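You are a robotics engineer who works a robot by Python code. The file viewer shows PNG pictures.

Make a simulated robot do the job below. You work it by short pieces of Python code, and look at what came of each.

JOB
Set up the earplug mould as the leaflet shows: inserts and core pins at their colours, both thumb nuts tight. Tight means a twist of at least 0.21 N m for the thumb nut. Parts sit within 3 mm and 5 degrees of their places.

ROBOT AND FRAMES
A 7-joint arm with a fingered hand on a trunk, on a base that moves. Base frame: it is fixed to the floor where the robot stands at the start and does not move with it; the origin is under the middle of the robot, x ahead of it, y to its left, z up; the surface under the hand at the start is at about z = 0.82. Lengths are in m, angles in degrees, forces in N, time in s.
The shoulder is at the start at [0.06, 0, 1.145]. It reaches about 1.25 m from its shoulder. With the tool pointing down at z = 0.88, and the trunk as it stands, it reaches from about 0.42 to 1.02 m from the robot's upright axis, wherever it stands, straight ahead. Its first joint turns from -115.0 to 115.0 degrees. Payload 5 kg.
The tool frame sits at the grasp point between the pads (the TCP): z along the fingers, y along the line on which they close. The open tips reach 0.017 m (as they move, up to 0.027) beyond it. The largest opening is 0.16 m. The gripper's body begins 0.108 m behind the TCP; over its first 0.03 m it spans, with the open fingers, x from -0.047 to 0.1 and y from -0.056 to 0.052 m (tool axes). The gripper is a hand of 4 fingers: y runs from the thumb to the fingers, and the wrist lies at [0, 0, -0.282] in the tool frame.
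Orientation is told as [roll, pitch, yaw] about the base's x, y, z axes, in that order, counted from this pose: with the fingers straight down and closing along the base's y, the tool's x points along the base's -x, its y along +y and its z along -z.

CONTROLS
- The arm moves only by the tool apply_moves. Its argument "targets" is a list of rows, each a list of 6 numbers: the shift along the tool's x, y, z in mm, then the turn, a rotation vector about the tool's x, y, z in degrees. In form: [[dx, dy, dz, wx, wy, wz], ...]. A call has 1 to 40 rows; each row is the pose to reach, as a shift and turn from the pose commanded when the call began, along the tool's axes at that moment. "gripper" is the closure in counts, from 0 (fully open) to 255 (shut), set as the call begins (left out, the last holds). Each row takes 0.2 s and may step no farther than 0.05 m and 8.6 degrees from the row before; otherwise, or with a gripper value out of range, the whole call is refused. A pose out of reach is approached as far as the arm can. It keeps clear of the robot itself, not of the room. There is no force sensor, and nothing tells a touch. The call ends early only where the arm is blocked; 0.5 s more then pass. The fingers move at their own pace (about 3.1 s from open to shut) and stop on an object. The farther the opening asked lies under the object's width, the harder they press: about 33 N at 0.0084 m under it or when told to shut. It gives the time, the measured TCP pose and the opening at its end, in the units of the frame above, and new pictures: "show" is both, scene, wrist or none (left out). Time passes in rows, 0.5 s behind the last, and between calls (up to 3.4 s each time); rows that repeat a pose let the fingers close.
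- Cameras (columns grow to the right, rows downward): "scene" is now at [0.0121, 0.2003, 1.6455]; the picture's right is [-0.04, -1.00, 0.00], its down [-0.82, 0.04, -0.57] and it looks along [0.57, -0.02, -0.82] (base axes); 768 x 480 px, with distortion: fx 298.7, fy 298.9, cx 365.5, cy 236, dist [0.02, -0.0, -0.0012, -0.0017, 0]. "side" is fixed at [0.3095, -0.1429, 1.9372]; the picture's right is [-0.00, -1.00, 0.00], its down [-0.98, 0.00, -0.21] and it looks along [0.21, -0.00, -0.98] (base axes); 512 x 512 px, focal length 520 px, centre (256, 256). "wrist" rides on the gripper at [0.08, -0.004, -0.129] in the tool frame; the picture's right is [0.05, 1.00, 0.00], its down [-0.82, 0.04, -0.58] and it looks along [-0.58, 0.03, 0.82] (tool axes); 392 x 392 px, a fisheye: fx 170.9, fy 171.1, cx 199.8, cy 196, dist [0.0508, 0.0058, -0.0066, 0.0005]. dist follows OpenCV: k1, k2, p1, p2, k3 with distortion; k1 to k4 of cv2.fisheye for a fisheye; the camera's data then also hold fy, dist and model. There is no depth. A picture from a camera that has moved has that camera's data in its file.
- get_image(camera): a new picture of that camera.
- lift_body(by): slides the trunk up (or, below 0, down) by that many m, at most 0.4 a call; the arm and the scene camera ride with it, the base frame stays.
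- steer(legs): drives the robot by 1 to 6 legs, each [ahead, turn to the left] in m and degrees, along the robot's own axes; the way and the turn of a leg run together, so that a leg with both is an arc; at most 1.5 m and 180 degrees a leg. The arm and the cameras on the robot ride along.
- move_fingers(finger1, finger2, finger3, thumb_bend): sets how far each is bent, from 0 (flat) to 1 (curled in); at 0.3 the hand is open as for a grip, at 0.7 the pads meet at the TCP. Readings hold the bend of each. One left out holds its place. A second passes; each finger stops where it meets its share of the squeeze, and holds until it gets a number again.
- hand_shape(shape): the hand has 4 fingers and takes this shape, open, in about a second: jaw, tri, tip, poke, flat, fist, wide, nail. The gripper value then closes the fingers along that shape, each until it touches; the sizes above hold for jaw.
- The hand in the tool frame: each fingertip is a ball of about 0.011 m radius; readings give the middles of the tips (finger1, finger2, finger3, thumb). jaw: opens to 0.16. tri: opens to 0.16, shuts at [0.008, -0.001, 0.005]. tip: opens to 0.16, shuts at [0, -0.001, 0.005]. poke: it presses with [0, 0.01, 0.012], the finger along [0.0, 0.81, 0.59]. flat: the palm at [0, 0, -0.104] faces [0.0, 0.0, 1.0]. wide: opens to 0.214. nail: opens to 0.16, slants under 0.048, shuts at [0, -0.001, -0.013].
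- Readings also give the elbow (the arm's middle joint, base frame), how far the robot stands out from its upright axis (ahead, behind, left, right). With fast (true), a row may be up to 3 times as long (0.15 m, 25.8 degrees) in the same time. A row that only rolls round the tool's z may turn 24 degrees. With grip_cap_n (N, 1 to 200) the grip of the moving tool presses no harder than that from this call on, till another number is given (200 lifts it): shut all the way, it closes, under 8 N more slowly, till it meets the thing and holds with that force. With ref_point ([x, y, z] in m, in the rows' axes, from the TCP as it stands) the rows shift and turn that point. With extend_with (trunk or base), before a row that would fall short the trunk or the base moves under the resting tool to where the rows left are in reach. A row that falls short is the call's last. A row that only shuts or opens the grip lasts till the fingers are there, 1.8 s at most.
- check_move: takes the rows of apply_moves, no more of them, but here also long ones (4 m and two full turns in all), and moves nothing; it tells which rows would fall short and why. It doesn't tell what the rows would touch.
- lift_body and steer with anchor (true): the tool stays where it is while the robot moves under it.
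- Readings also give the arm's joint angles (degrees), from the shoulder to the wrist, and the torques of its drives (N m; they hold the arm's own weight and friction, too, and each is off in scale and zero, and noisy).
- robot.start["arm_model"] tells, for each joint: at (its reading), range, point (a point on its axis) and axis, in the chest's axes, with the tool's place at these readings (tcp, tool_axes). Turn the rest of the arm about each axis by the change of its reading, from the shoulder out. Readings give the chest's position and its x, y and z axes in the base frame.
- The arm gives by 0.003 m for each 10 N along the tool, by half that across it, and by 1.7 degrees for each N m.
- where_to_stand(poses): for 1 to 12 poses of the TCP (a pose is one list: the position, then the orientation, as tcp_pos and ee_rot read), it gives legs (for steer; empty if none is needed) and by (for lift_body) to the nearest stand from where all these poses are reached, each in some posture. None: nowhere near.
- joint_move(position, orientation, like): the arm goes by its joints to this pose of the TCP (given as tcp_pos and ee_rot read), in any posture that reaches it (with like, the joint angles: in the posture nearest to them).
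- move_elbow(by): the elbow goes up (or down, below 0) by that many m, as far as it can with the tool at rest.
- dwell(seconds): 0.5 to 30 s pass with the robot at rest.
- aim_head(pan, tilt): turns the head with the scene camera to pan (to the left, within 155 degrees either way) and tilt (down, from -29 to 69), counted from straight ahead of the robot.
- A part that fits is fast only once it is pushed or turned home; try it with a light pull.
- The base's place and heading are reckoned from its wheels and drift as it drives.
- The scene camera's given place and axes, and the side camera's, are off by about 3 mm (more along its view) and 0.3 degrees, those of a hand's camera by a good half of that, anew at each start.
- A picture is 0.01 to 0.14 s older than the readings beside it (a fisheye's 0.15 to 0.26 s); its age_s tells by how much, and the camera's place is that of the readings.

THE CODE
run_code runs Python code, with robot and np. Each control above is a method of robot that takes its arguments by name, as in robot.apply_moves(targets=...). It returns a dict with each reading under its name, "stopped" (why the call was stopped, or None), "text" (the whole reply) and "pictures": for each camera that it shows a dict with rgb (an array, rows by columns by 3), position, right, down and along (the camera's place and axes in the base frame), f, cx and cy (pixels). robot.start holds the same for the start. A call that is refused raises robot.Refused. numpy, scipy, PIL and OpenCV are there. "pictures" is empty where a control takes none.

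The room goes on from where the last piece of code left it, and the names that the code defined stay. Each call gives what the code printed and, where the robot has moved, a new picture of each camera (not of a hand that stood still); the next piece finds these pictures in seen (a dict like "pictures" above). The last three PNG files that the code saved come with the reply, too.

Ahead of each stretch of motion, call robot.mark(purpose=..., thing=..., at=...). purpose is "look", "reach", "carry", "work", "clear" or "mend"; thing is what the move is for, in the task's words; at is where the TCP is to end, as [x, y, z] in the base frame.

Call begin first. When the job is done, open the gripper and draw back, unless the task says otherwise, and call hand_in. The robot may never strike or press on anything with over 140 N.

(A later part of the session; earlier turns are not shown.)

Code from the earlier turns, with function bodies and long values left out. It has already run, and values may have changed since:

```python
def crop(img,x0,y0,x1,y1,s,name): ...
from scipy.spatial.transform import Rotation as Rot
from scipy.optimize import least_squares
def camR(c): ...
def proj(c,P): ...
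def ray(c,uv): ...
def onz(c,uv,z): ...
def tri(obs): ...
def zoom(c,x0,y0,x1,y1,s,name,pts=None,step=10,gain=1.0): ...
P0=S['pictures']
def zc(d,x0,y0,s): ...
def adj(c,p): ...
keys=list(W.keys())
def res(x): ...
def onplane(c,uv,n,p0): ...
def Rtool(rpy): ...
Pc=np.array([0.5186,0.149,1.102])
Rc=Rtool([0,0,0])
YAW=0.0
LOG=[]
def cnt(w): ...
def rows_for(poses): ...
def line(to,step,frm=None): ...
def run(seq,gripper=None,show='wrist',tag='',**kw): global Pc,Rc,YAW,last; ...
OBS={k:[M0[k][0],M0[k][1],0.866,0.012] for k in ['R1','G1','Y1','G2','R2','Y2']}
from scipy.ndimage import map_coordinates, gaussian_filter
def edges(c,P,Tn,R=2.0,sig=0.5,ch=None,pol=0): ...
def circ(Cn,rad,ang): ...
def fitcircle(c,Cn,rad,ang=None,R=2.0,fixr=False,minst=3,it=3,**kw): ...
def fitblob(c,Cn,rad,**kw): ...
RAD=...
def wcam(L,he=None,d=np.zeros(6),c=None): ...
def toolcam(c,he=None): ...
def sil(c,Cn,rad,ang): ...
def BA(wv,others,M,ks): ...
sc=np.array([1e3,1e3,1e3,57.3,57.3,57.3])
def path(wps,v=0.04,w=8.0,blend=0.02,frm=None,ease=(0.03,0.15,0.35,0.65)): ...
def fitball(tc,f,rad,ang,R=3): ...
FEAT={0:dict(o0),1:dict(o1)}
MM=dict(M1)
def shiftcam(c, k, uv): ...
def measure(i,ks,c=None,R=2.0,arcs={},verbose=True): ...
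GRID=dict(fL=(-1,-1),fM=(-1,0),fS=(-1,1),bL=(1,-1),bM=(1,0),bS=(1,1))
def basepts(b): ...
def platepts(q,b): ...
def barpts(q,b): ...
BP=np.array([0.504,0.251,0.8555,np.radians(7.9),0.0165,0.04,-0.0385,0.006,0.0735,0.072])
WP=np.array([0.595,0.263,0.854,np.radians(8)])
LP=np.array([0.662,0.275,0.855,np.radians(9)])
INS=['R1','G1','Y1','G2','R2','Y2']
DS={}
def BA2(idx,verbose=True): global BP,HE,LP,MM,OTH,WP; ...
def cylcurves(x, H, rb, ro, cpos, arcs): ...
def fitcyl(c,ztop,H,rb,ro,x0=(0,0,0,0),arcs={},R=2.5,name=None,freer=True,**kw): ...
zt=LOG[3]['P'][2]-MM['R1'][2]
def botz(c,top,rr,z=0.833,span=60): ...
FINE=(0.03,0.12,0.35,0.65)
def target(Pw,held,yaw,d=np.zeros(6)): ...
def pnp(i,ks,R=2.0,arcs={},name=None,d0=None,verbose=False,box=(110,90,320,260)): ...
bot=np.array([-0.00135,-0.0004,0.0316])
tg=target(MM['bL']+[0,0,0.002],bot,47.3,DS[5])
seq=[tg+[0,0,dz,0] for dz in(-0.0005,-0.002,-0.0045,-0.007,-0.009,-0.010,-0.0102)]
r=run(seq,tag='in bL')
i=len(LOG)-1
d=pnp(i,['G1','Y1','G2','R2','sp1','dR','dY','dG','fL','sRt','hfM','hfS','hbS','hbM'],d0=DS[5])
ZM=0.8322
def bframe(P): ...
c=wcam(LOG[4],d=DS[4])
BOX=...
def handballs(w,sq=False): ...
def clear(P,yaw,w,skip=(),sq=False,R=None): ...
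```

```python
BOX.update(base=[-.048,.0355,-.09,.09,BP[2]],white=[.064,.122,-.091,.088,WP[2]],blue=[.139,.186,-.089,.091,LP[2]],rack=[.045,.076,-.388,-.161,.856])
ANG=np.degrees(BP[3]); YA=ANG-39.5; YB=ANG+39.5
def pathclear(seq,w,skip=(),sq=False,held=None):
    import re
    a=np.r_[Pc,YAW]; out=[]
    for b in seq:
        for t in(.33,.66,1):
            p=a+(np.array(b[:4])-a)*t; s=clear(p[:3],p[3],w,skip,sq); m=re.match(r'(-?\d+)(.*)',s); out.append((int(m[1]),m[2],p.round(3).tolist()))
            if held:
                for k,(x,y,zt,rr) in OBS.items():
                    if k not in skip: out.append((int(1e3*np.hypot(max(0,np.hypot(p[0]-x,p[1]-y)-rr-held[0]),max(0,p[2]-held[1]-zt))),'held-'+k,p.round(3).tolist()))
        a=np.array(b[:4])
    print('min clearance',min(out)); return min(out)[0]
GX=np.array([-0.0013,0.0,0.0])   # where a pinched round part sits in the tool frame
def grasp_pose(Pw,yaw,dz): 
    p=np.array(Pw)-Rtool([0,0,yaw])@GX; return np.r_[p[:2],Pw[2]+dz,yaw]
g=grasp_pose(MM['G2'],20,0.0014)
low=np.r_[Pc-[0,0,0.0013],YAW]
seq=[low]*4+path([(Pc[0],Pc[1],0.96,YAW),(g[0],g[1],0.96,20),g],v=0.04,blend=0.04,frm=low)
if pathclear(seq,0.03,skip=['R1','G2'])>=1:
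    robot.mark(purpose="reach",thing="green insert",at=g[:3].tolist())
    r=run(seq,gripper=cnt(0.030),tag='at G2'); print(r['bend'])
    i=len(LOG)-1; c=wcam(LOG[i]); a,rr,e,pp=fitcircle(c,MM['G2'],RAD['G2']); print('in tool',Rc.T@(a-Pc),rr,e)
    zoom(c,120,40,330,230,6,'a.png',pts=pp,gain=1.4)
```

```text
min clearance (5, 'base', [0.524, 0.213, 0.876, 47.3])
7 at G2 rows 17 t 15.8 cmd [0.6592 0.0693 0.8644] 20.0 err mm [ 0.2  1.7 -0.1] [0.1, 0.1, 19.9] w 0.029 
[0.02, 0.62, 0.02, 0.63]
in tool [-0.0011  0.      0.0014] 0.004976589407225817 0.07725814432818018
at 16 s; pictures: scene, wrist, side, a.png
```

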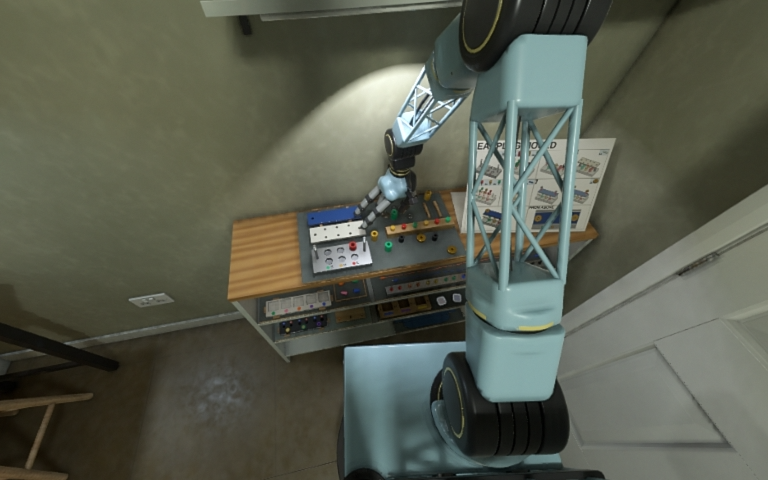

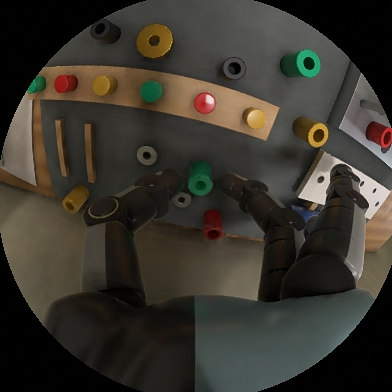

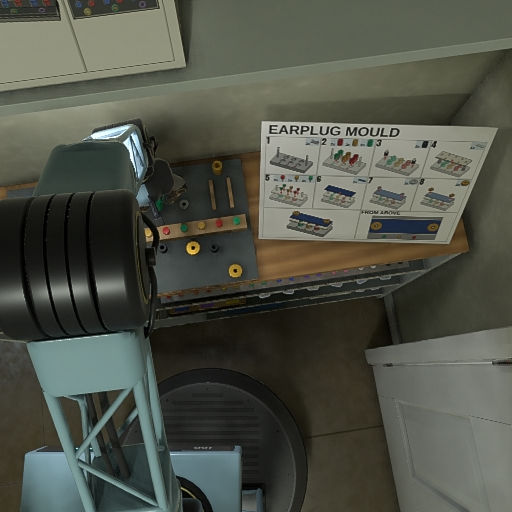

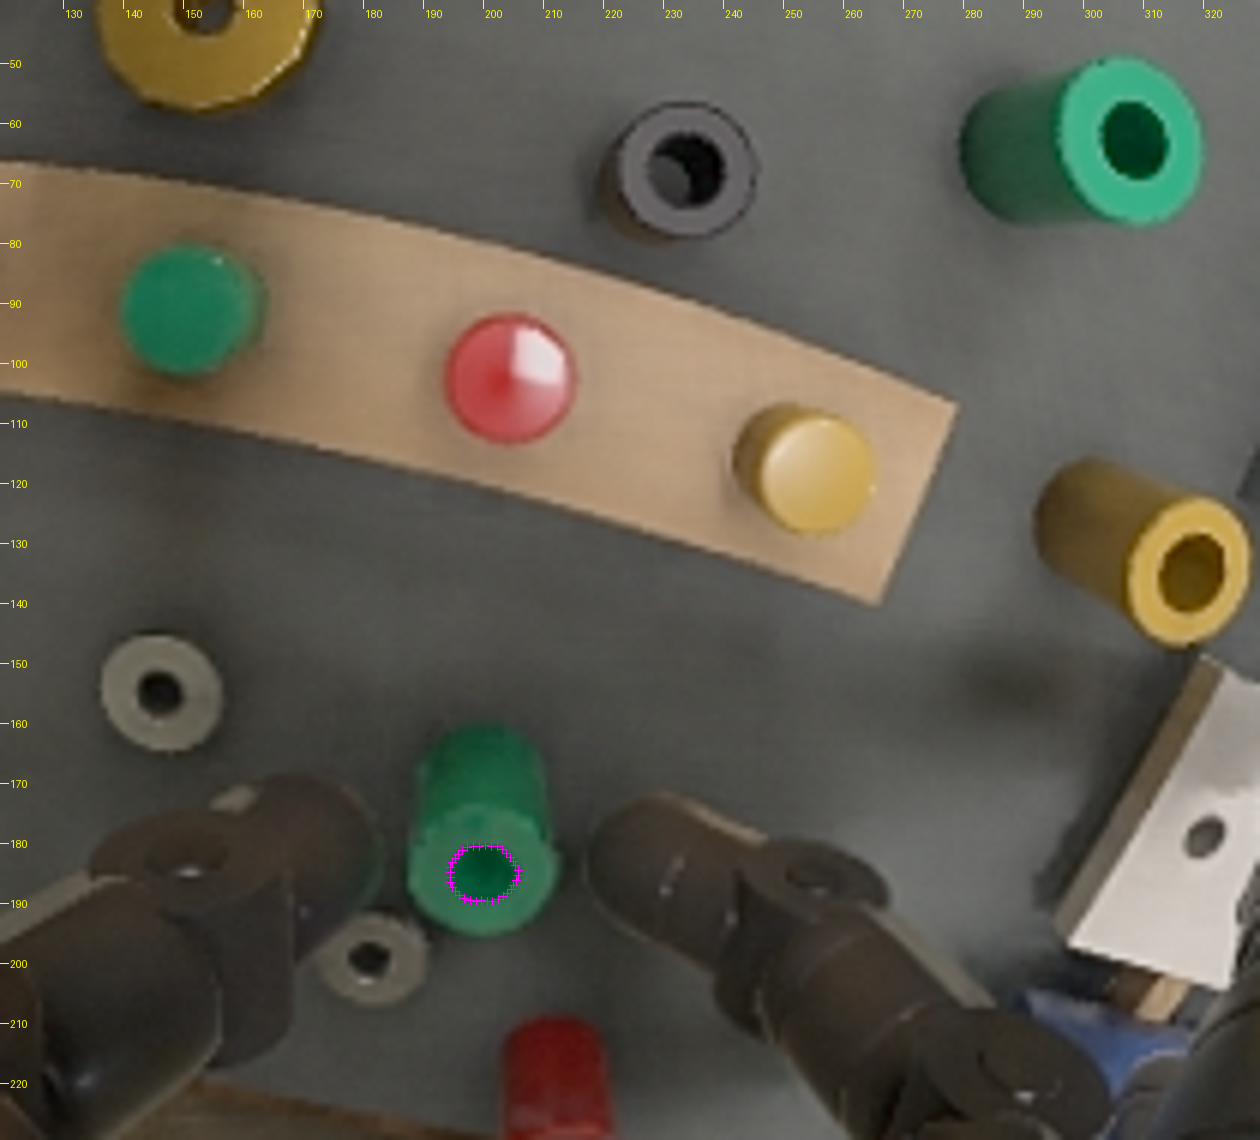

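```python
LAND=set(['G1','Y1','R2','Y2','sp1','sp2','nA','nB','dR','dY','dG','fL','fM','fS','bM','bS','sRt','sLt','hR','hL','hfL','hfM','hfS','hbL','hbM','hbS','blR','blL'])
RAD.update({k:.0036 for k in keys if k[:2] in('hf','hb')}); RAD.update(hR=.0042,hL=.0042,blR=.0042,blL=.0042,sp1=.0045,sp2=.0045,nA=.0039,nB=.0039,dR=.0048,dY=.0048,dG=.0048,G1=.005,G2=.005,Y1=.006,Y2=.006)
RAD.update({k:.0116 for k in GRID})
def visible(i,ks,heldr=0.012,heldh=0.032,w=None):
    L=LOG[i]; c=wcam(L); r=L['r']; B=handballs(max(r['grip_width'],0.018) if w is None else w,r['bend'][0]>0.12); B[:,3]+=0.003
    if heldr: B=np.vstack([B]+[[0,0,z,heldr] for z in np.linspace(0,heldh,5)])
    X=L['P']+B[:,:3]@L['R'].T; rad=B[:,3]
    ob=[(k,np.array([[o[0],o[1],z] for z in np.linspace(o[2]-(0.07 if o[3]<.005 else 0.02),o[2]-o[3]*.5,12)]),o[3]) for k,o in OBS.items()]
    out=[]
    for k in ks:
        v=MM[k]-c['position']; Dd=np.linalg.norm(v); v=v/Dd; uv=proj(c,MM[k])[0]
        if np.hypot(uv[0]-199,uv[1]-196)>180 or uv[1]>285 or Dd>0.33 or -v[2]<0.55: continue
        def occ(X,rad):
            t=(X-c['position'])@v; dd=np.linalg.norm(X-c['position']-t[:,None]*v,axis=1); return np.any((t<Dd-0.004)&(t>0)&(dd<rad+0.8*RAD[k]*t/Dd))
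        if occ(X,rad) or any(occ(Xo,ro) for kk,Xo,ro in ob if kk!=k and not kk.startswith(k)): continue
        out.append(k)
    return out
def locate(name=None,d0=None,box=(60,60,340,270),**kw):
    i=len(LOG)-1; ks=visible(i,sorted(LAND),**kw); d=pnp(i,ks,d0=d0)
    if name:
        c=wcam(LOG[i],d=d); zoom(c,*box,5.5,name,pts=list(FEAT[i].values()),gain=1.3,step=20)
    return d
LAND.add('G2'); locate(heldr=0); LAND.discard('G2'); del OBS['G2']
bot=np.array([-0.0012,-0.0002,0.0316])
tg=target(MM['fS']+[0,0,0.003],bot,YB); here=np.r_[Pc,YAW]
seq=[here]*2+path([(Pc[0],Pc[1],0.97,YAW),(tg[0],tg[1],0.97,YB),tg],v=0.04,blend=0.04,ease=(0.015,0.07,0.22,0.5,0.8))
if pathclear(seq,0.02,sq=True,held=(.011,.032))>=1:
    robot.mark(purpose="carry",thing="green insert",at=[float(tg[0]),float(tg[1]),0.876])
    r=run(seq,gripper=cnt(0.012),tag='pre fS'); print(r['bend'],r['fingertips'])
    d=locate('a.png')
    top,bt=fitcyl(wcam(LOG[-1]),0.0014,0.030,.005,.0108,x0=(-.0012,0,0,0),name='b.png',R=2)
```

```text
pose 7 [-0.03 -0.23  0.4   0.24  0.02 -0.07] n 7 of 7 rms px 0.1 []
min clearance (3, 'Y1', [0.659, 0.069, 0.864, 20.0])
8 pre fS rows 18 t 20.3 cmd [0.4804 0.2877 0.8882] 47.9 err mm [ 1.3  0.1 -0.3] [0.2, 0.1, 47.8] w 0.0181 
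[0.23, 0.66, 0.23, 0.65] [[0.0302, 0.0996, 0.0027], [0.0011, 0.0178, 0.0061], [-0.0291, 0.0994, 0.0022], [0.0003, -0.0211, 0.0032]]
pose 8 [-0.05 -0.53  1.89  0.12  0.32 -0.19] n 12 of 12 rms px 0.17 []
held top [-2.28 -0.49  1.4 ] bot [ 1.78 -0.06 31.4 ] tilt [7.7 0.8] d [10.3 21.8] res 0.16
at 20 s; pictures: scene, wrist, side, a.png, b.png
```

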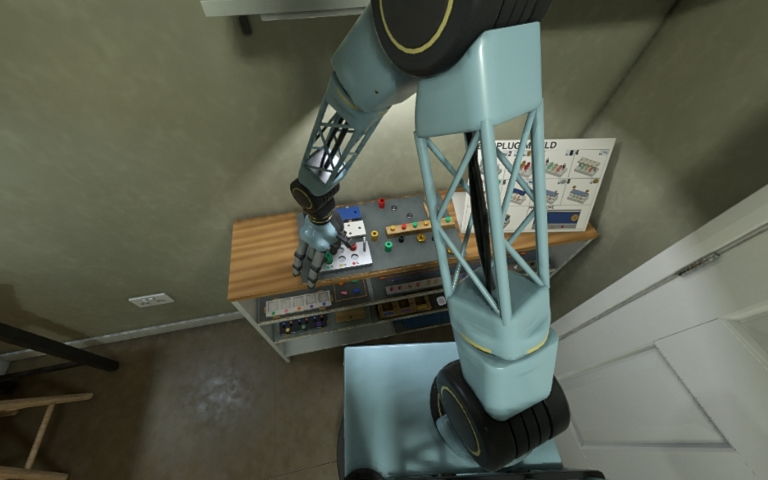

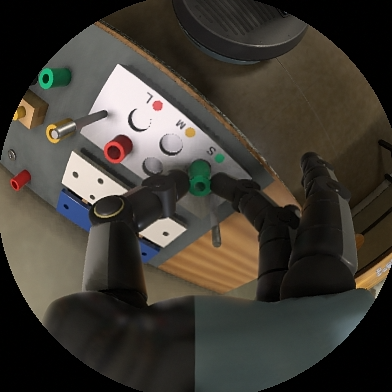

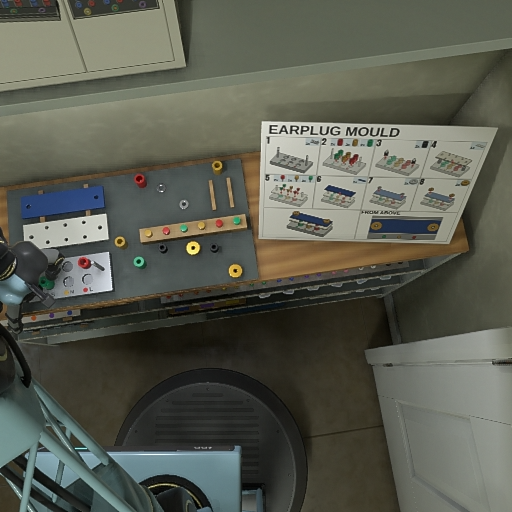

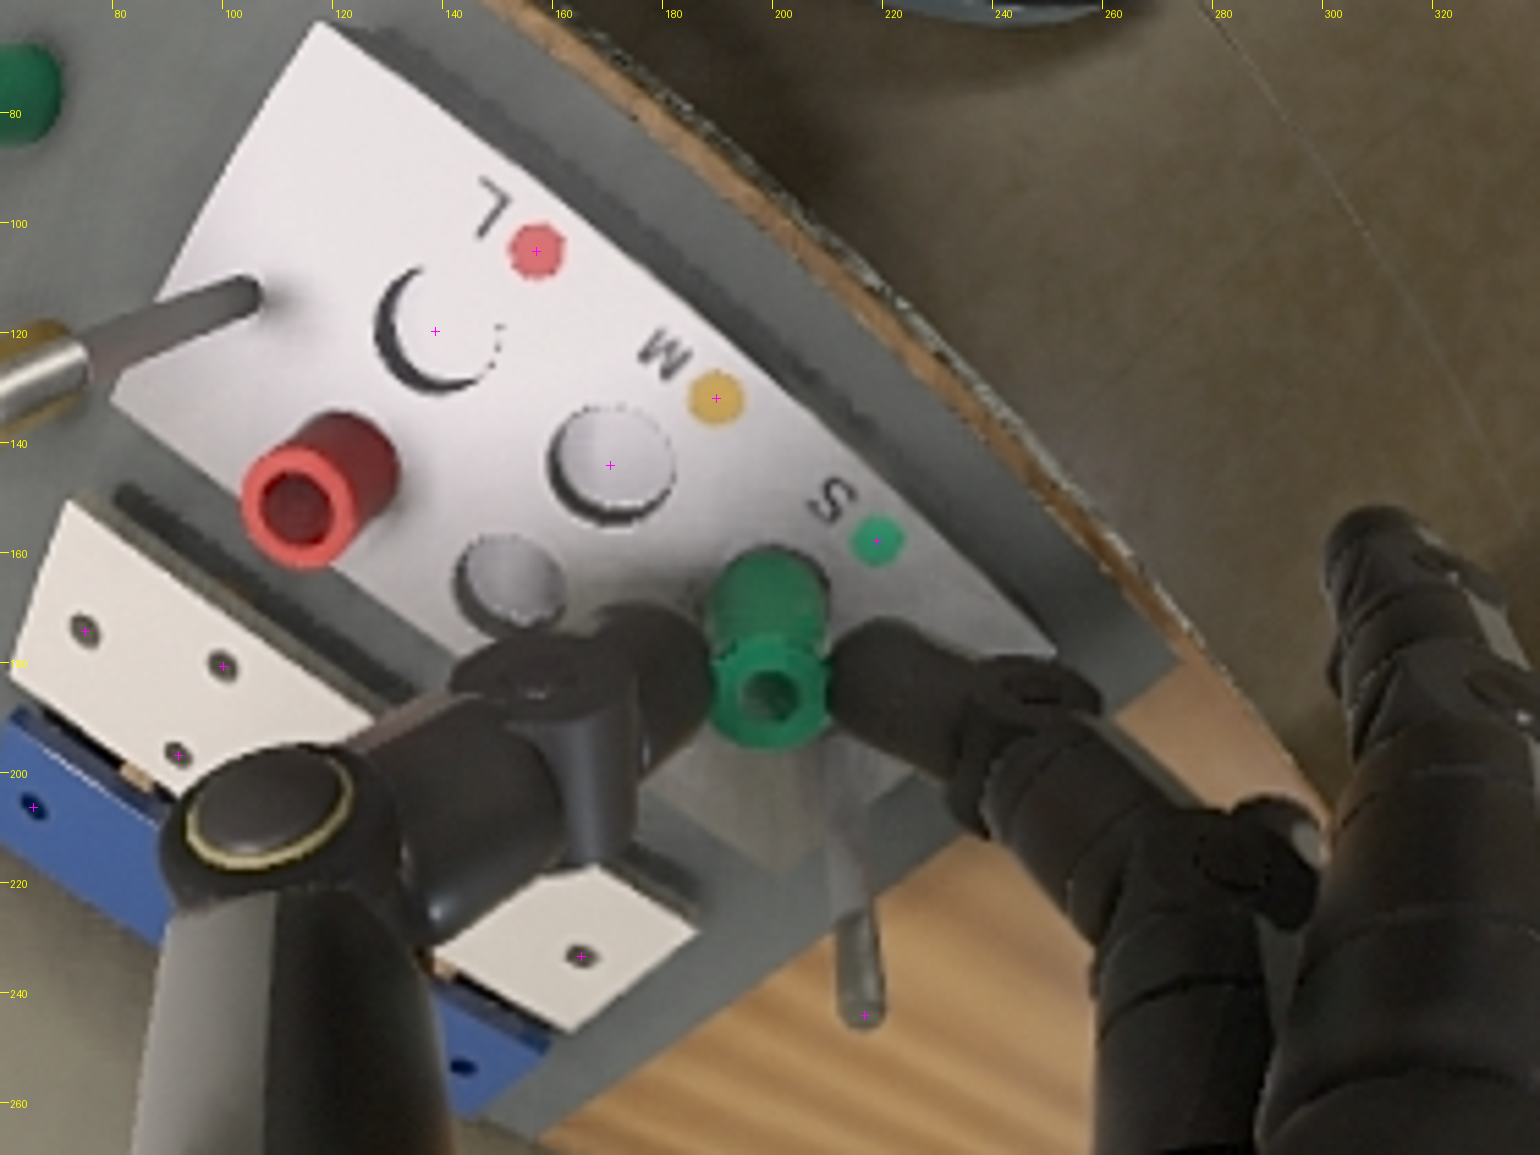

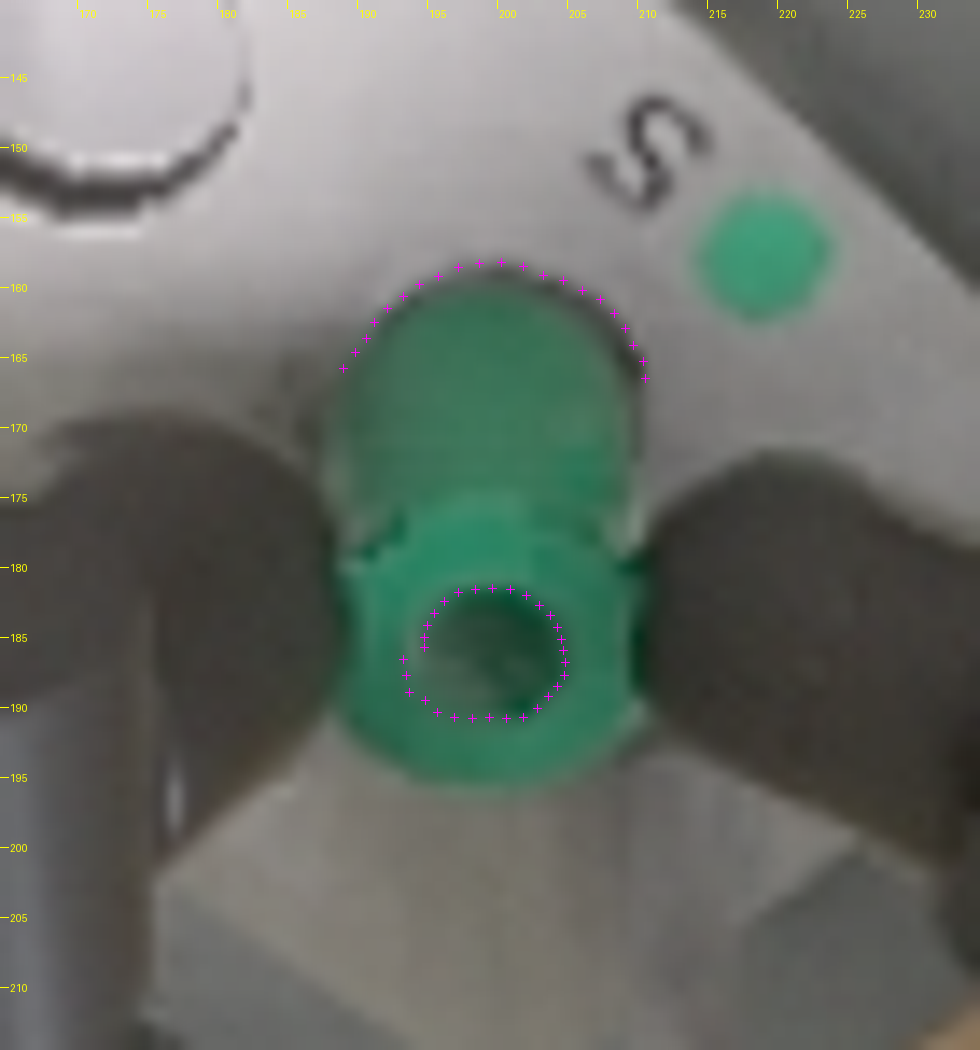

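```python
c=wcam(LOG[8],d=DS[8]); print({k:(FEAT[8][k]-proj(c,MM[k])[0]).round(1).tolist() for k in FEAT[8]})
FEAT[8].pop('fL',None)
BA2([0,1,2,4,5,6,7,8])
CH=dict(R=[1,-.5,-.5],G=[-.8,1,-.2],Y=[.6,.4,-1])
top,bt=fitcyl(wcam(LOG[-1]),0.0014,0.030,.005,.0108,x0=(-.0015,0,0,0),name='b.png',R=1.5,ch=CH['G'],arcs=dict(top=np.r_[np.arange(130,231,10.)]))
c=wcam(LOG[8],d=DS[8]); print({k:(FEAT[8][k]-proj(c,MM[k])[0]).round(1).tolist() for k in FEAT[8]})
a0=np.degrees(np.arctan2(*(c['position']-MM['fS'])[[1,0]]))
a,rr,e,pp=fitcircle(c,MM['fS'],.0116,ang=a0+np.arange(-70,71,7.),R=1.2,fixr=True,ch=[.33,.33,.33]); print('socket arc',(a-MM['fS'])*1e3,e)
print(target(MM['fS']+[0,0,0.003],bt,YB,DS[8]),Pc)
```

```text
{'blR': [0.0, -0.2], 'dG': [0.1, 0.2], 'dR': [-0.1, -0.1], 'dY': [0.0, -0.0], 'fL': [0.2, 0.0], 'fM': [0.3, -0.3], 'hL': [0.0, 0.1], 'hR': [-0.1, 0.1], 'hbL': [0.0, 0.1], 'hfL': [-0.2, 0.1], 'sLt': [-0.1, -0.5], 'sRt': [0.0, 0.1]}
HE [-1.2261 -0.233   1.2086 -0.0426  0.0033 -0.1685] [0.8323 0.8472 2.1955 0.0813 0.0869 0.1397] rms 0.5259736347824918
BP [ 0.5036  0.2513  0.8532  0.147   0.0165  0.0401 -0.0389  0.0063  0.0739  0.0724] 8.421107880516216 [0.9317 0.9233 2.3418 2.4963 0.0657 0.109  0.1297 0.0957 0.2005 0.3031]
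WP [0.5959 0.2636 0.8514 0.1424] 8.157551810656862 LP [0.6639 0.276  0.8518 0.1417] 8.11736680930113
0 [-0.0214 -0.0148 -0.4515  0.0049 -0.2104  0.1043]
1 [-0.0151  0.4309 -0.7544 -0.1461 -0.0286  0.0113]
2 [-0.1993 -0.0896 -0.365  -0.1752  0.0347 -0.0685]
4 [ 0.2359 -0.3438  0.7621 -0.0125  0.0098  0.0636]
5 [-0.0241  0.1984 -0.4285  0.0102 -0.0542  0.0586]
6 [-0.0278  0.324   0.2277  0.0035 -0.0045  0.0471]
7 [ 0.1406 -0.138   0.2467  0.1845  0.0433 -0.0416]
8 [-0.0175 -0.2484  1.1698  0.0367  0.158  -0.1742]
held top [-2.41 -0.69  1.4 ] bot [-0.8  -1.46 31.4 ] tilt [ 3.1 -1.5] d [10.2 21.3] res 0.08
{'blR': [0.0, -0.1], 'dG': [-0.1, 0.2], 'dR': [-0.0, 0.0], 'dY': [0.0, 0.0], 'fM': [0.3, -0.2], 'hL': [-0.0, 0.0], 'hR': [-0.0, 0.0], 'hbL': [0.1, 0.0], 'hfL': [-0.1, 0.1], 'sLt': [-0.0, -0.3], 'sRt': [-0.0, 0.0]}
socket arc [0.1169 0.1611 0.    ] 0.07073666348405104
[ 0.4799  0.2891  0.8876 47.8519] [0.4804 0.2877 0.8882]
at 20 s; pictures: b.png
```

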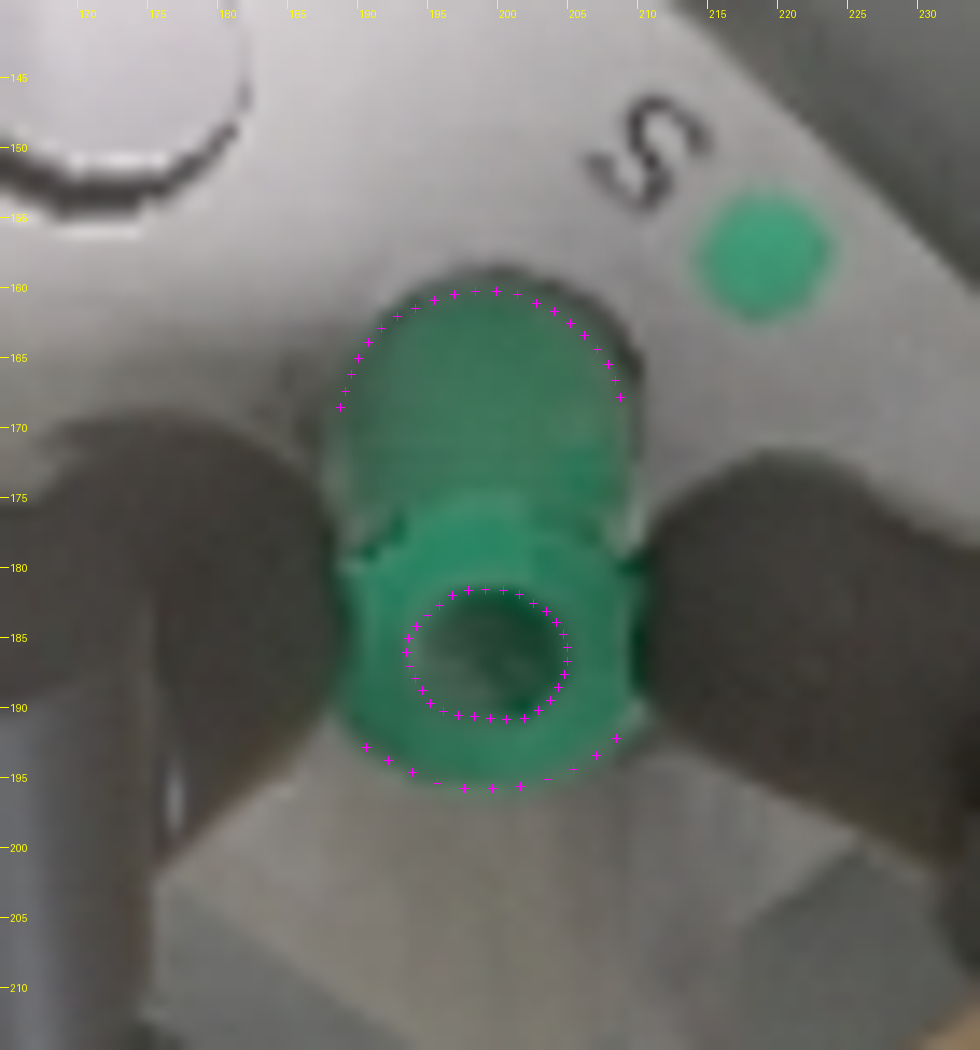

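```python
def insert_seq(tg,z0,z1,fast=0.003):
    # line up at z0, then go straight down to z1
    zs=[z0]; 
    while zs[-1]-z1>0.0035: zs.append(zs[-1]-(0.0018 if len(zs)<3 else fast))
    zs+=[z1+0.0006,z1]
    return [np.r_[tg[:2],z,tg[3:]] for z in zs]
tg=target(MM['fS'],np.array([-0.0009,-0.0012,0.0316]),YB,DS[8])
r=run(insert_seq(tg,tg[2]+0.0018,tg[2]-0.0094),tag='in fS')
LAND.discard('fS'); d=locate(d0=DS[8]); c=wcam(LOG[-1],d=d)
a,rr,e,pp=fitcircle(toolcam(c),[-0.002,0,0.0014],.005); print('top in tool',a*1e3,rr,e)
zoom(c,165,140,235,215,12,'a.png',gain=1.5,pts=proj(c,circ(MM['fS'],.0116,np.arange(0,360,15.))[0]))
print(r['joint torques'],LOG[-2]['r']['joint torques'])
# wall: triangulate from the shelf and the table edge
zoom(seen['side'],0,40,512,200,3,'b.png',step=20)
```

```text
9 in fS rows 7 t 21.7 cmd [0.48   0.2889 0.8754] 47.9 err mm [ 0.7 -0.3  0.8] [0.2, 0.1, 47.8] w 0.0181 
pose 9 [-0.1   0.25  1.3   0.09  0.17 -0.1 ] n 11 of 11 rms px 0.16 []
top in tool [-2.2883 -0.4478  1.4   ] 0.004815445932830075 0.1257286330811826
[0.32, -28.94, 4.24, -8.63, 0.18, 0.11, -0.29] [-0.14, -28.79, 3.54, -9.26, -0.02, 0.11, -0.23]
at 22 s; pictures: scene, wrist, side, a.png, b.png
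```

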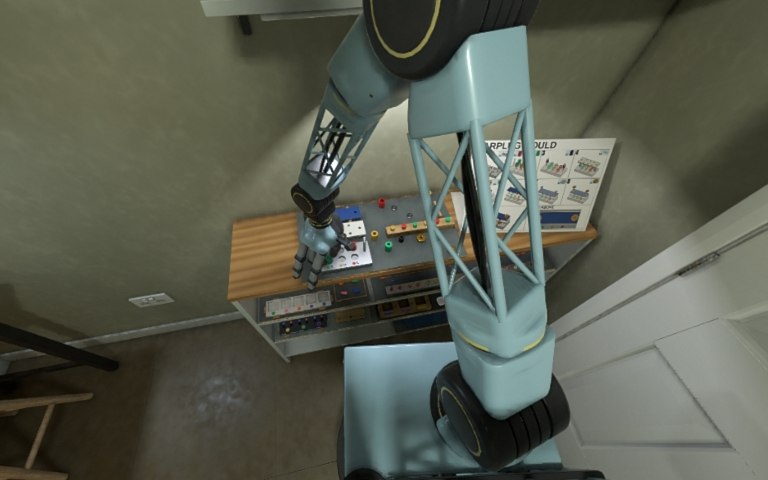

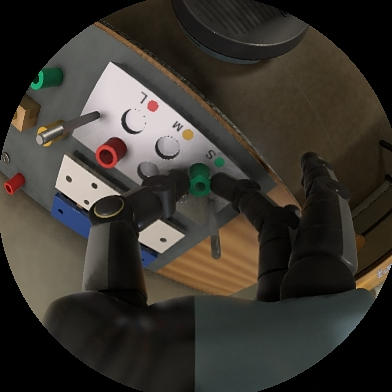

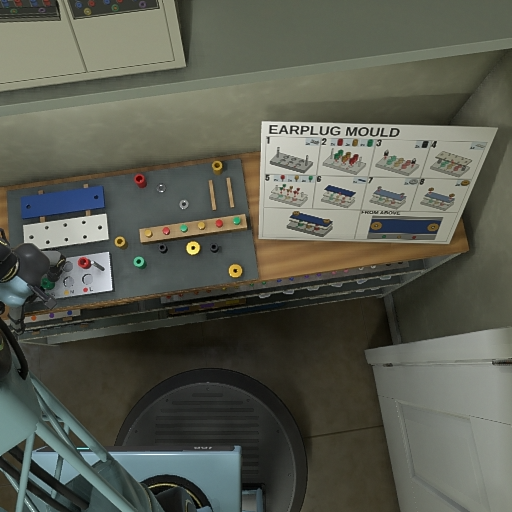

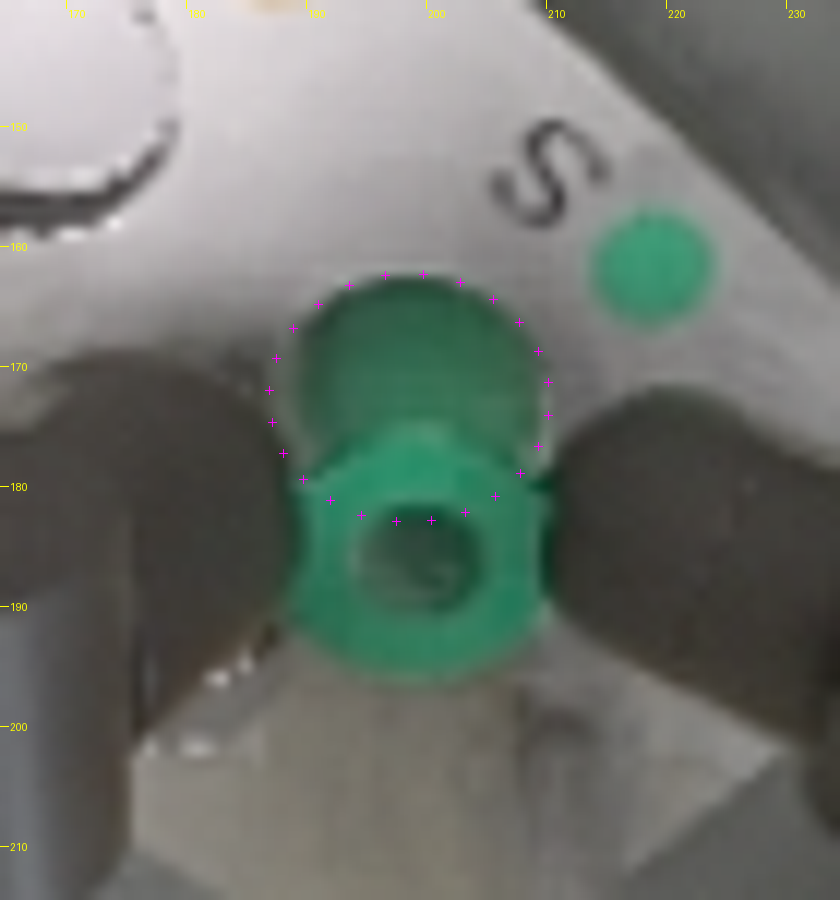

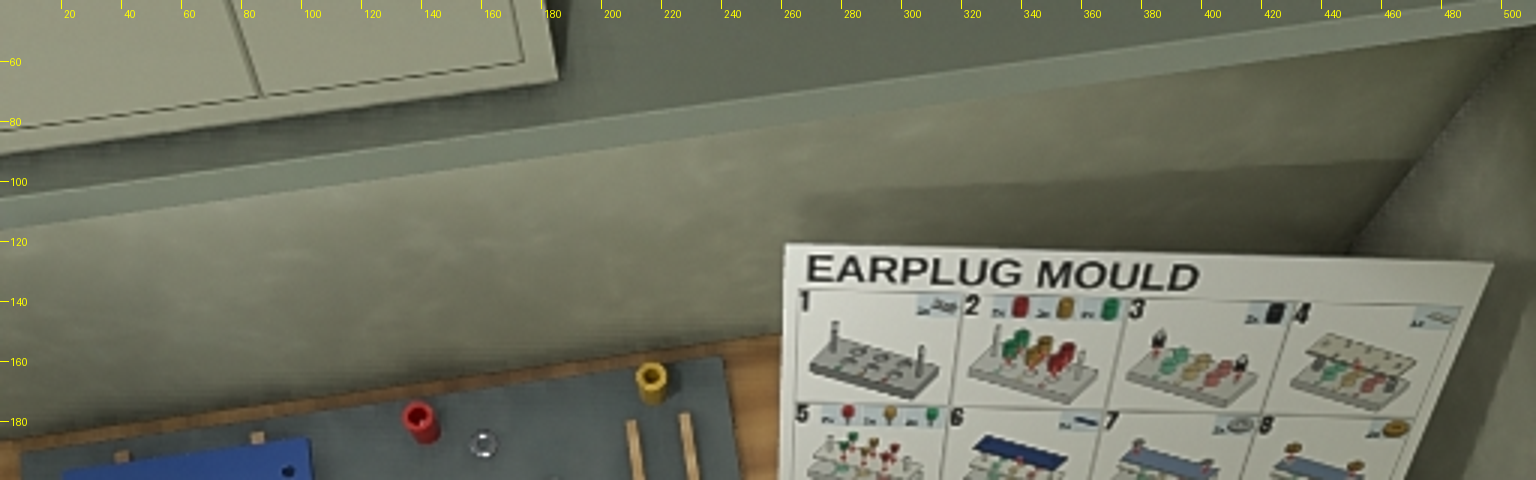

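```python
SIDE=adj(P0['side'],OTH[1]); SCN=adj(P0['scene'],OTH[0])
ex=np.array([np.cos(BP[3]),np.sin(BP[3]),0]); ey=np.array([-ex[1],ex[0],0]); ez=np.array([0,0,1.])
def wpt(u,v,z): return np.r_[BP[:2],0]+np.multiply.outer(u,ex)+np.multiply.outer(v,ey)+np.multiply.outer(z,ez)
def samp(c,P):
    uv=proj(c,P.reshape(-1,3)); g=np.log(c['rgb'].astype(float).mean(2)+5); return map_coordinates(g,[uv[:,1],uv[:,0]],order=1).reshape(P.shape[:-1])
def bp(a): return gaussian_filter(a,1.5)-gaussian_filter(a,6)
V,Z=np.meshgrid(np.arange(-0.25,-0.04,0.003),np.arange(0.93,1.12,0.003))
s0=dict(SIDE,rgb=seen['side']['rgb'])
for nm,cv in(('w0',wcam(LOG[0],d=DS[0])),('w1',wcam(LOG[1],d=DS[1])),('scn',dict(SCN,rgb=seen['scene']['rgb']))):
    out=[]
    for u in np.arange(0.22,0.30,0.004):
        P=wpt(u+0*V,V,Z); a=bp(samp(s0,P))[6:-6,6:-6]; b=bp(samp(cv,P))[6:-6,6:-6]; a=np.clip(a,-.02,.02); b=np.clip(b,-.02,.02); out.append((round(np.corrcoef(a.ravel(),b.ravel())[0,1],2),round(u,3)))
    print(nm,[(float(a),float(b)) for a,b in sorted(out)[::-1][:5]])
print('table back edge',bframe(onz(SIDE,[(20,184.5),(150,166.5),(250,152)],0.829)))
print('Y2',bframe(MM['Y2']),'R2',bframe(MM['R2']))
# shelf front lower edge
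def planeof(c,a,b): n=np.cross(ray(c,a)[0],ray(c,b)[0]); return n,n@c['position']
n1,d1=planeof(SIDE,(0,115.5),(500,49)); n2,d2=planeof(SCN,(205.5,16.5),(258,13.8))
for y in(0.3,0,-0.2):
    p=np.linalg.solve(np.array([n1,n2,[0,1,0]]),[d1,d2,y]); print('shelf edge',p,bframe(p))
c7=wcam(LOG[7],d=DS[7]); 
print('leaflet',tri([(SCN,(473,140)),(SIDE,(261.5,121))]),tri([(SCN,(461,232)),(SIDE,(258.5,238))]),onz(SCN,(450.5,191.5),0.829))
zoom(c7,0,60,140,260,6,'a.png',gain=1.3); zoom(P0['wrist'],0,120,130,290,7,'b.png')
# thumb outline in the tool frame
tc=toolcam(LOG[7]['r']['pictures']['wrist'])
print(onplane(tc,[(88,210),(79,225),(80,290),(83,240)],np.array([1.,0,0]),[0.008,0,0]))
```

```text
w0 [(0.62, 0.236), (0.57, 0.24), (0.57, 0.232), (0.39, 0.244), (0.33, 0.228)]
w1 [(0.25, 0.244), (0.23, 0.248), (0.22, 0.24), (0.14, 0.252), (0.1, 0.236)]
scn [(0.39, 0.228), (0.35, 0.224), (0.31, 0.232), (0.29, 0.22), (0.22, 0.236)]
table back edge [[ 0.2245  0.0984]
 [ 0.224  -0.1946]
 [ 0.2253 -0.4236]]
Y2 [ 0.1922 -0.3447] R2 [ 0.1866 -0.1726]
shelf edge [0.5138 0.3    1.4818] [0.0172 0.0467]
shelf edge [0.5588 0.     1.4796] [ 0.0177 -0.2567]
shelf edge [ 0.5887 -0.2     1.4781] [ 0.0181 -0.4589]
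leaflet (array([ 0.7364, -0.1567,  1.0862]), [array([0.19, 0.14]), array([-0.3 , -0.27])]) (array([ 0.586 , -0.1535,  0.8305]), [array([-0.06, -0.04]), array([0.08, 0.07])]) [ 0.774  -0.1581  0.829 ]
[[ 0.008  -0.0768 -0.0504]
 [ 0.008  -0.0757 -0.0649]
 [ 0.008  -0.0539 -0.1042]
 [ 0.008  -0.0663 -0.0758]]
at 22 s; pictures: a.png, b.png
```

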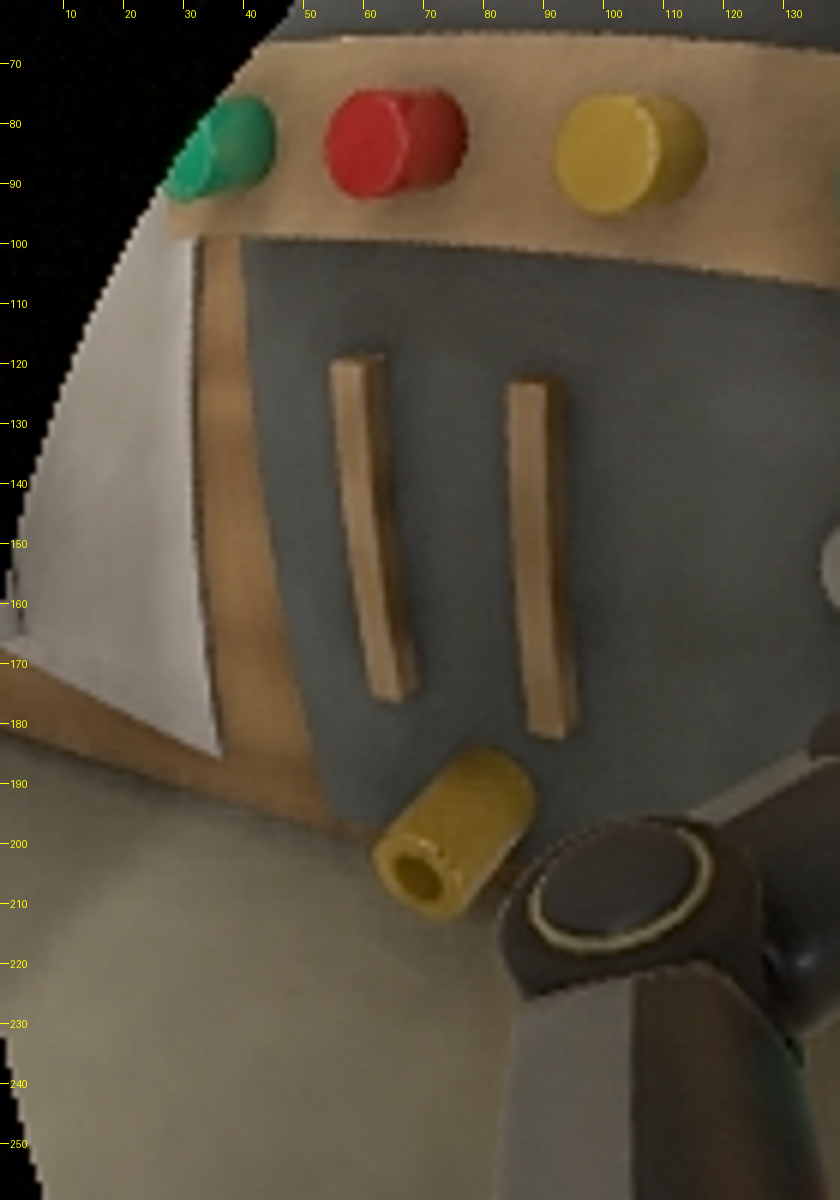

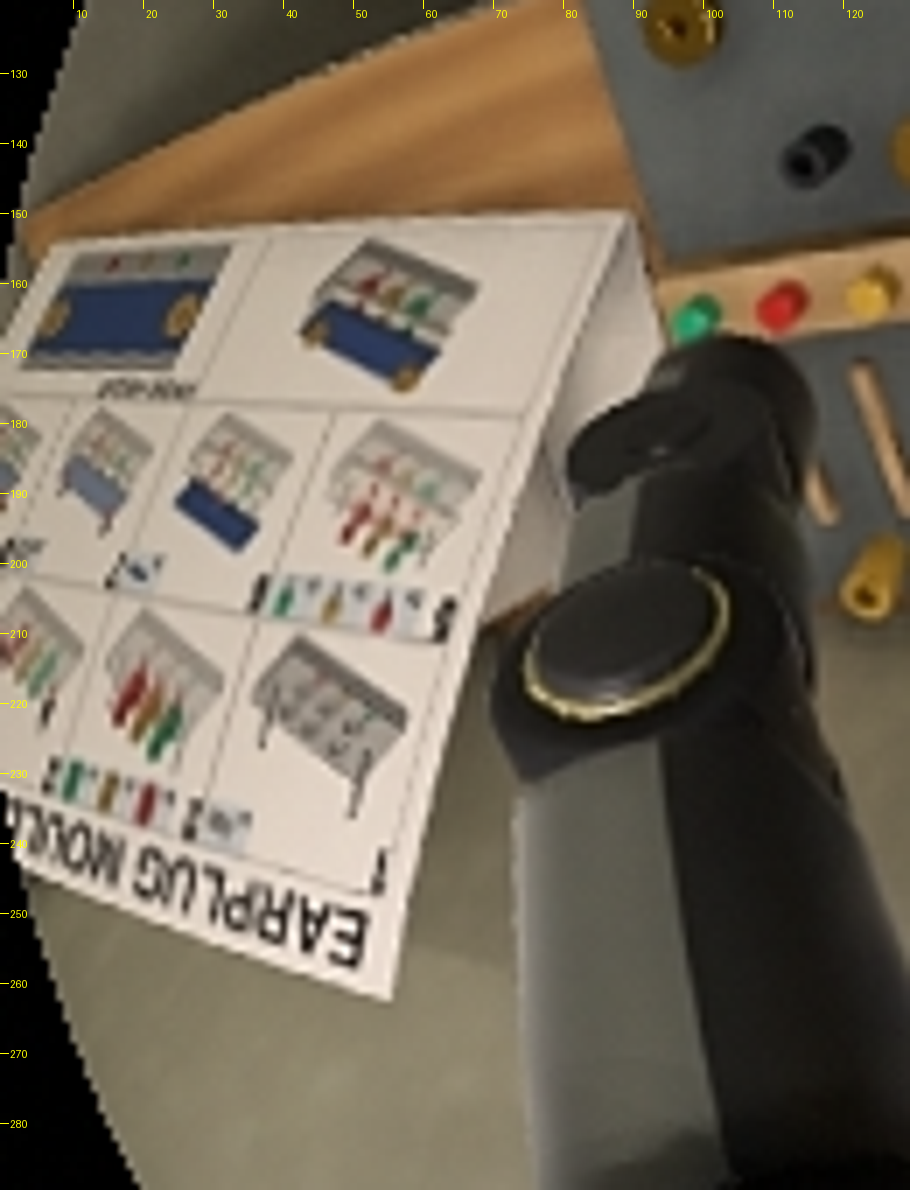

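```python
import re
def RT(yaw,tilt=0): return Rtool([0,0,yaw])@Rot.from_euler('y',-tilt,degrees=True).as_matrix()
CUR=np.r_[Pc,YAW,0.]
def five(p): p=np.array(p,float); return np.r_[p,0.] if len(p)==4 else p
def path(wps,v=0.04,w=8.2,blend=0.02,frm=None,ease=(0.015,0.07,0.22,0.5,0.8),acc=(0.3,0.65)):
    pts=[CUR if frm is None else five(frm)]+[five(p) for p in wps]; k=v/w
    def dist(a,b): d=(b-a); return max(np.linalg.norm(d[:3]),np.linalg.norm(d[3:])*k)
    dense=[pts[0]]
    for i in range(1,len(pts)-1):
        a,b,c=pts[i-1],pts[i],pts[i+1]; bl=blend[i-1] if np.ndim(blend) else blend
        la,lb=np.linalg.norm((b-a)[:3]),np.linalg.norm((c-b)[:3])
        p=b+(a-b)*min(0.5,bl/max(la,1e-6)); q=b+(c-b)*min(0.5,bl/max(lb,1e-6))
        for t in np.linspace(0,1,12): dense.append((1-t)**2*p+2*t*(1-t)*b+t*t*q)
    dense.append(pts[-1]); dense=np.array(dense)
    s=np.r_[0,np.cumsum([dist(a,b) for a,b in zip(dense[:-1],dense[1:])])]; L=s[-1]
    if L<1e-6: return [pts[-1]]
    n=1
    while True:
        st=np.array([min(acc[i] if i<len(acc) else 1,ease[n-1-i] if n-1-i<len(ease) else 1) for i in range(n)])
        if st.sum()*v>=L: break
        n+=1
    ss=np.cumsum(st)/st.sum()*L
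    return [np.array([np.interp(x,s,dense[:,j]) for j in range(5)]) for x in ss]
def run(seq,gripper=None,show='wrist',tag='',**kw):
    global Pc,Rc,YAW,CUR,last
    seq=[five(p) for p in seq]; poses=[(p[:3],RT(p[3],p[4])) for p in seq]
    a=dict(targets=rows_for(poses),**kw)
    if gripper is not None: a['gripper']=int(gripper)
    if show: a['show']=show
    r=robot.apply_moves(**a); last=r
    Pc,Rc=np.array(poses[-1][0]),poses[-1][1]; YAW=seq[-1][3]; CUR=seq[-1].copy()
    LOG.append(dict(tag=tag,P=Pc.copy(),R=Rc.copy(),yaw=YAW,r=r))
    print(len(LOG)-1,tag,'rows',len(seq),'t',r['time_s'],'cmd',CUR,'err mm',np.round(1000*(np.array(r['tcp_pos'])-Pc),1),np.degrees(Rot.from_matrix(Rtool(r['ee_rot'])@Rc.T).as_rotvec()).round(1),'w',r['grip_width'],r['bend'],'STOP '+str(r['stopped']) if r['stopped'] else '')
    return r
WALL=0.234
LEAF=np.array([[0.586,-0.1535,0.8305]])+np.linspace(0,1,60)[:,None]*np.array([0.1504,-0.0032,0.2557])
PALM=np.array([[x,y,z,0.012] for x in(-.038,.038) for y in(-.045,0,.045) for z in(-.116,-.135,-.155)]+[[.085,-.004,-.129,.02],[0,0,-.2,.045],[0,0,-.24,.045],[0,0,-.282,.06]])
def clear(p,w,skip=(),sq=False,n=1):
    p=five(p); B=np.vstack([handballs(w,sq),PALM]); X=p[:3]+B[:,:3]@RT(p[3],p[4]).T; out=[]
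    for k,(x,y,zt,rr) in OBS.items():
        if k in skip: continue
        out.append(((np.hypot(np.maximum(np.hypot(X[:,0]-x,X[:,1]-y)-rr,0),np.maximum(X[:,2]-zt,0))-B[:,3]).min(),k))
    U=bframe(X)
    for k,(u0,u1,v0,v1,zt) in BOX.items():
        if k in skip: continue
        out.append(((np.sqrt(np.maximum(0,np.maximum(u0-U[:,0],U[:,0]-u1))**2+np.maximum(0,np.maximum(v0-U[:,1],U[:,1]-v1))**2+np.maximum(X[:,2]-zt,0)**2)-B[:,3]).min(),k))
    out.append(((WALL-U[:,0]-B[:,3]).min(),'wall'))
    if 'mat' not in skip: out.append(((X[:,2]-ZM-B[:,3]).min(),'mat'))
    dl=X[:,None]-LEAF[None]; dl[...,1]=np.maximum(dl[...,1],0); out.append(((np.linalg.norm(dl,axis=2).min(1)-B[:,3]).min(),'leaf'))
    out.sort(); return [(int(round(a*1e3)),k) for a,k in out[:n]]
def cs(*a,**k): return '/'.join(f'{x}{n}' for x,n in clear(*a,**k))
def pathclear(seq,w,skip=(),sq=False,held=None):
    a=CUR; out=[]
    for b in seq:
        b=five(b)
        for t in(.33,.66,1):
            p=a+(b-a)*t; out.append(clear(p,w,skip,sq)[0]+(p.round(3).tolist(),))
            if held:
                for k,(x,y,zt,rr) in OBS.items():
                    if k not in skip: out.append((int(1e3*np.hypot(max(0,np.hypot(p[0]-x,p[1]-y)-rr-held[0]),max(0,p[2]-held[1]-zt))),'held-'+k,p.round(3).tolist()))
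        a=b
    print('min clearance',min(out)); return min(out)[0]
OBS['G2']=[*(MM['fS']+[0,0,0.021]),0.011]
for k in('R1','G1','Y1','R2','Y2'): OBS[k][3]=0.011
for k in('R2','Y2'):
    for tilt in(8,11,14):
        print(k,tilt,' '.join(f'{y}:'+cs([*MM[k][:2],0.8645,y,tilt],0.03,skip=[k],n=2) for y in(6,10,14,18,22)))
        print('   sq',' '.join(f'{y}:'+cs([*MM[k][:2],0.8645,y,tilt],0.02,skip=[k],n=2,sq=True) for y in(6,10,14,18,22)))
for s_,tilt,ys in(('fL',10,range(-45,0,5)),('fL',10,range(135,170,5)),('fM',13,range(40,80,5)),('bM',13,range(-50,-15,5))):
    for sq in(False,True): print(s_,tilt,sq,' '.join(f'{y}:'+cs([*MM[s_][:2],0.8755,y,tilt],0.02 if sq else 0.03,sq=sq) for y in ys))
print([L['r']['elbow'] for L in LOG[6:]])
```

```text
R2 8 6:4wall/12blue 10:12wall/12blue 14:10wall/12blue 18:7wall/13blue 22:4wall/13white
   sq 6:-6blue/2wall 10:-6blue/9wall 14:-6blue/10wall 18:-6blue/7wall 22:-5blue/3white
R2 11 6:5wall/11blue 10:11blue/13wall 14:11blue/15mat 18:11blue/13wall 22:10wall/11white
   sq 6:-8blue/2wall 10:-8blue/9wall 14:-8blue/12mat 18:-8blue/9white 22:-7blue/3white
R2 14 6:6wall/9blue 10:9blue/14wall 14:9blue/15mat 18:10blue/12white 22:10white/13blue
   sq 6:-9blue/2wall 10:-9blue/9wall 14:-9blue/10mat 18:-9blue/10white 22:-8blue/3white
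Y2 8 6:-2wall/15mat 10:7wall/15mat 14:4wall/15mat 18:1wall/15mat 22:-2wall/15mat
   sq 6:-4wall/13mat 10:3wall/13mat 14:4wall/13mat 18:1wall/13mat 22:-2wall/13mat
Y2 11 6:-1wall/15mat 10:8wall/15mat 14:10wall/15mat 18:7wall/15mat 22:4wall/15mat
   sq 6:-4wall/12mat 10:3wall/12mat 14:10wall/12mat 18:7wall/12mat 22:4wall/12mat
Y2 14 6:0wall/15mat 10:9wall/15mat 14:15mat/17wall 18:14wall/15mat 22:11wall/13leaf
   sq 6:-3wall/10mat 10:3wall/10mat 14:10mat/10wall 18:10mat/14wall 22:10mat/11wall
fL 10 False -45:-4R1 -40:-1R1 -35:1R1 -30:3R1 -25:-4sLt -20:-12sLt -15:-11sLt -10:-2sLt -5:5base
fL 10 True -45:-3R1 -40:-1R1 -35:1R1 -30:2base -25:2base -20:0sLt -15:-2sLt -10:-3G2 -5:-2G2
fL 10 False 135:-5R1 140:-2R1 145:1R1 150:3R1 155:5base 160:5base 165:5base
fL 10 True 135:-5R1 140:-3R1 145:-1R1 150:2R1 155:4R1 160:5base 165:5base
fM 13 False 40:-4sRt 45:-5R1 50:-5R1 55:-5R1 60:-4R1 65:-3R1 70:-1R1 75:1R1
fM 13 True 40:-3sRt 45:-2R1 50:-2R1 55:-2R1 60:-1R1 65:0R1 70:1R1 75:3R1
bM 13 False -50:5base -45:5base -40:5R1 -35:3R1 -30:0R1 -25:-2R1 -20:-5R1
bM 13 True -50:2white -45:2white -40:2white -35:3white -30:1R1 -25:-1R1 -20:-3R1
[[0.3375, 0.069, 1.5584], [0.3938, 0.0038, 1.5183], [0.3137, 0.1041, 1.562], [0.3232, 0.1124, 1.5575]]
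at 22 s; pictures: none, as the robot has not moved
```

```python
def grasp_pose(Pw,yaw,dz,tilt=0,gx=None):
    # the pinch line lies 5 mm beyond the TCP; dz is the TCP height over the part's top when upright
    gx=GX if gx is None else np.array(gx); R=RT(yaw,tilt)
    return np.r_[np.array(Pw)+[0,0,dz-0.005]-R@(gx+[0,0,0.005]),yaw,tilt]
def above(p,z): p=five(p).copy(); p[2]=z; return p
GX=np.array([-0.0012,0,0])
g=grasp_pose(MM['G1'],-37,0.0018)
print(cs(g,0.03,skip=['G1'],n=3),cs(g,0.02,skip=['G1'],sq=True,n=3))
seq=[CUR]*3+path([above(CUR,0.962),above(g,0.962),g],v=0.04,blend=0.03)
if pathclear(seq,0.03,skip=['G1','G2'])>=1:
    robot.mark(purpose="reach",thing="green insert",at=g[:3].tolist())
    r=run(seq,gripper=cnt(0.030),tag='at G1')
    d=locate('a.png',heldr=0); c=wcam(LOG[-1]); a,rr,e,pp=fitcircle(c,MM['G1'],RAD['G1']); print('in tool',Rc.T@(a-Pc)*1e3,rr,e)
```

```text
7Y1/15mat/17white 5white/6base/10Y1
min clearance (5, 'base', [0.48, 0.289, 0.875, 47.852, 0.0])
10 at G1 rows 22 t 27.5 cmd [  0.5279   0.1017   0.8645 -37.       0.    ] err mm [ 0.2 -0.7  0.6] [ 0.1 -0.1  0.2] w 0.0305 [0.02, 0.63, 0.02, 0.62] 
pose 10 [ 0.66  0.53 -0.76  0.07 -0.25  0.29] n 10 of 10 rms px 0.13 []
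in tool [-1.3721 -0.8751  1.8   ] 0.005013129271660476 0.06618276688694093
at 27 s; pictures: scene, wrist, side, a.png
```

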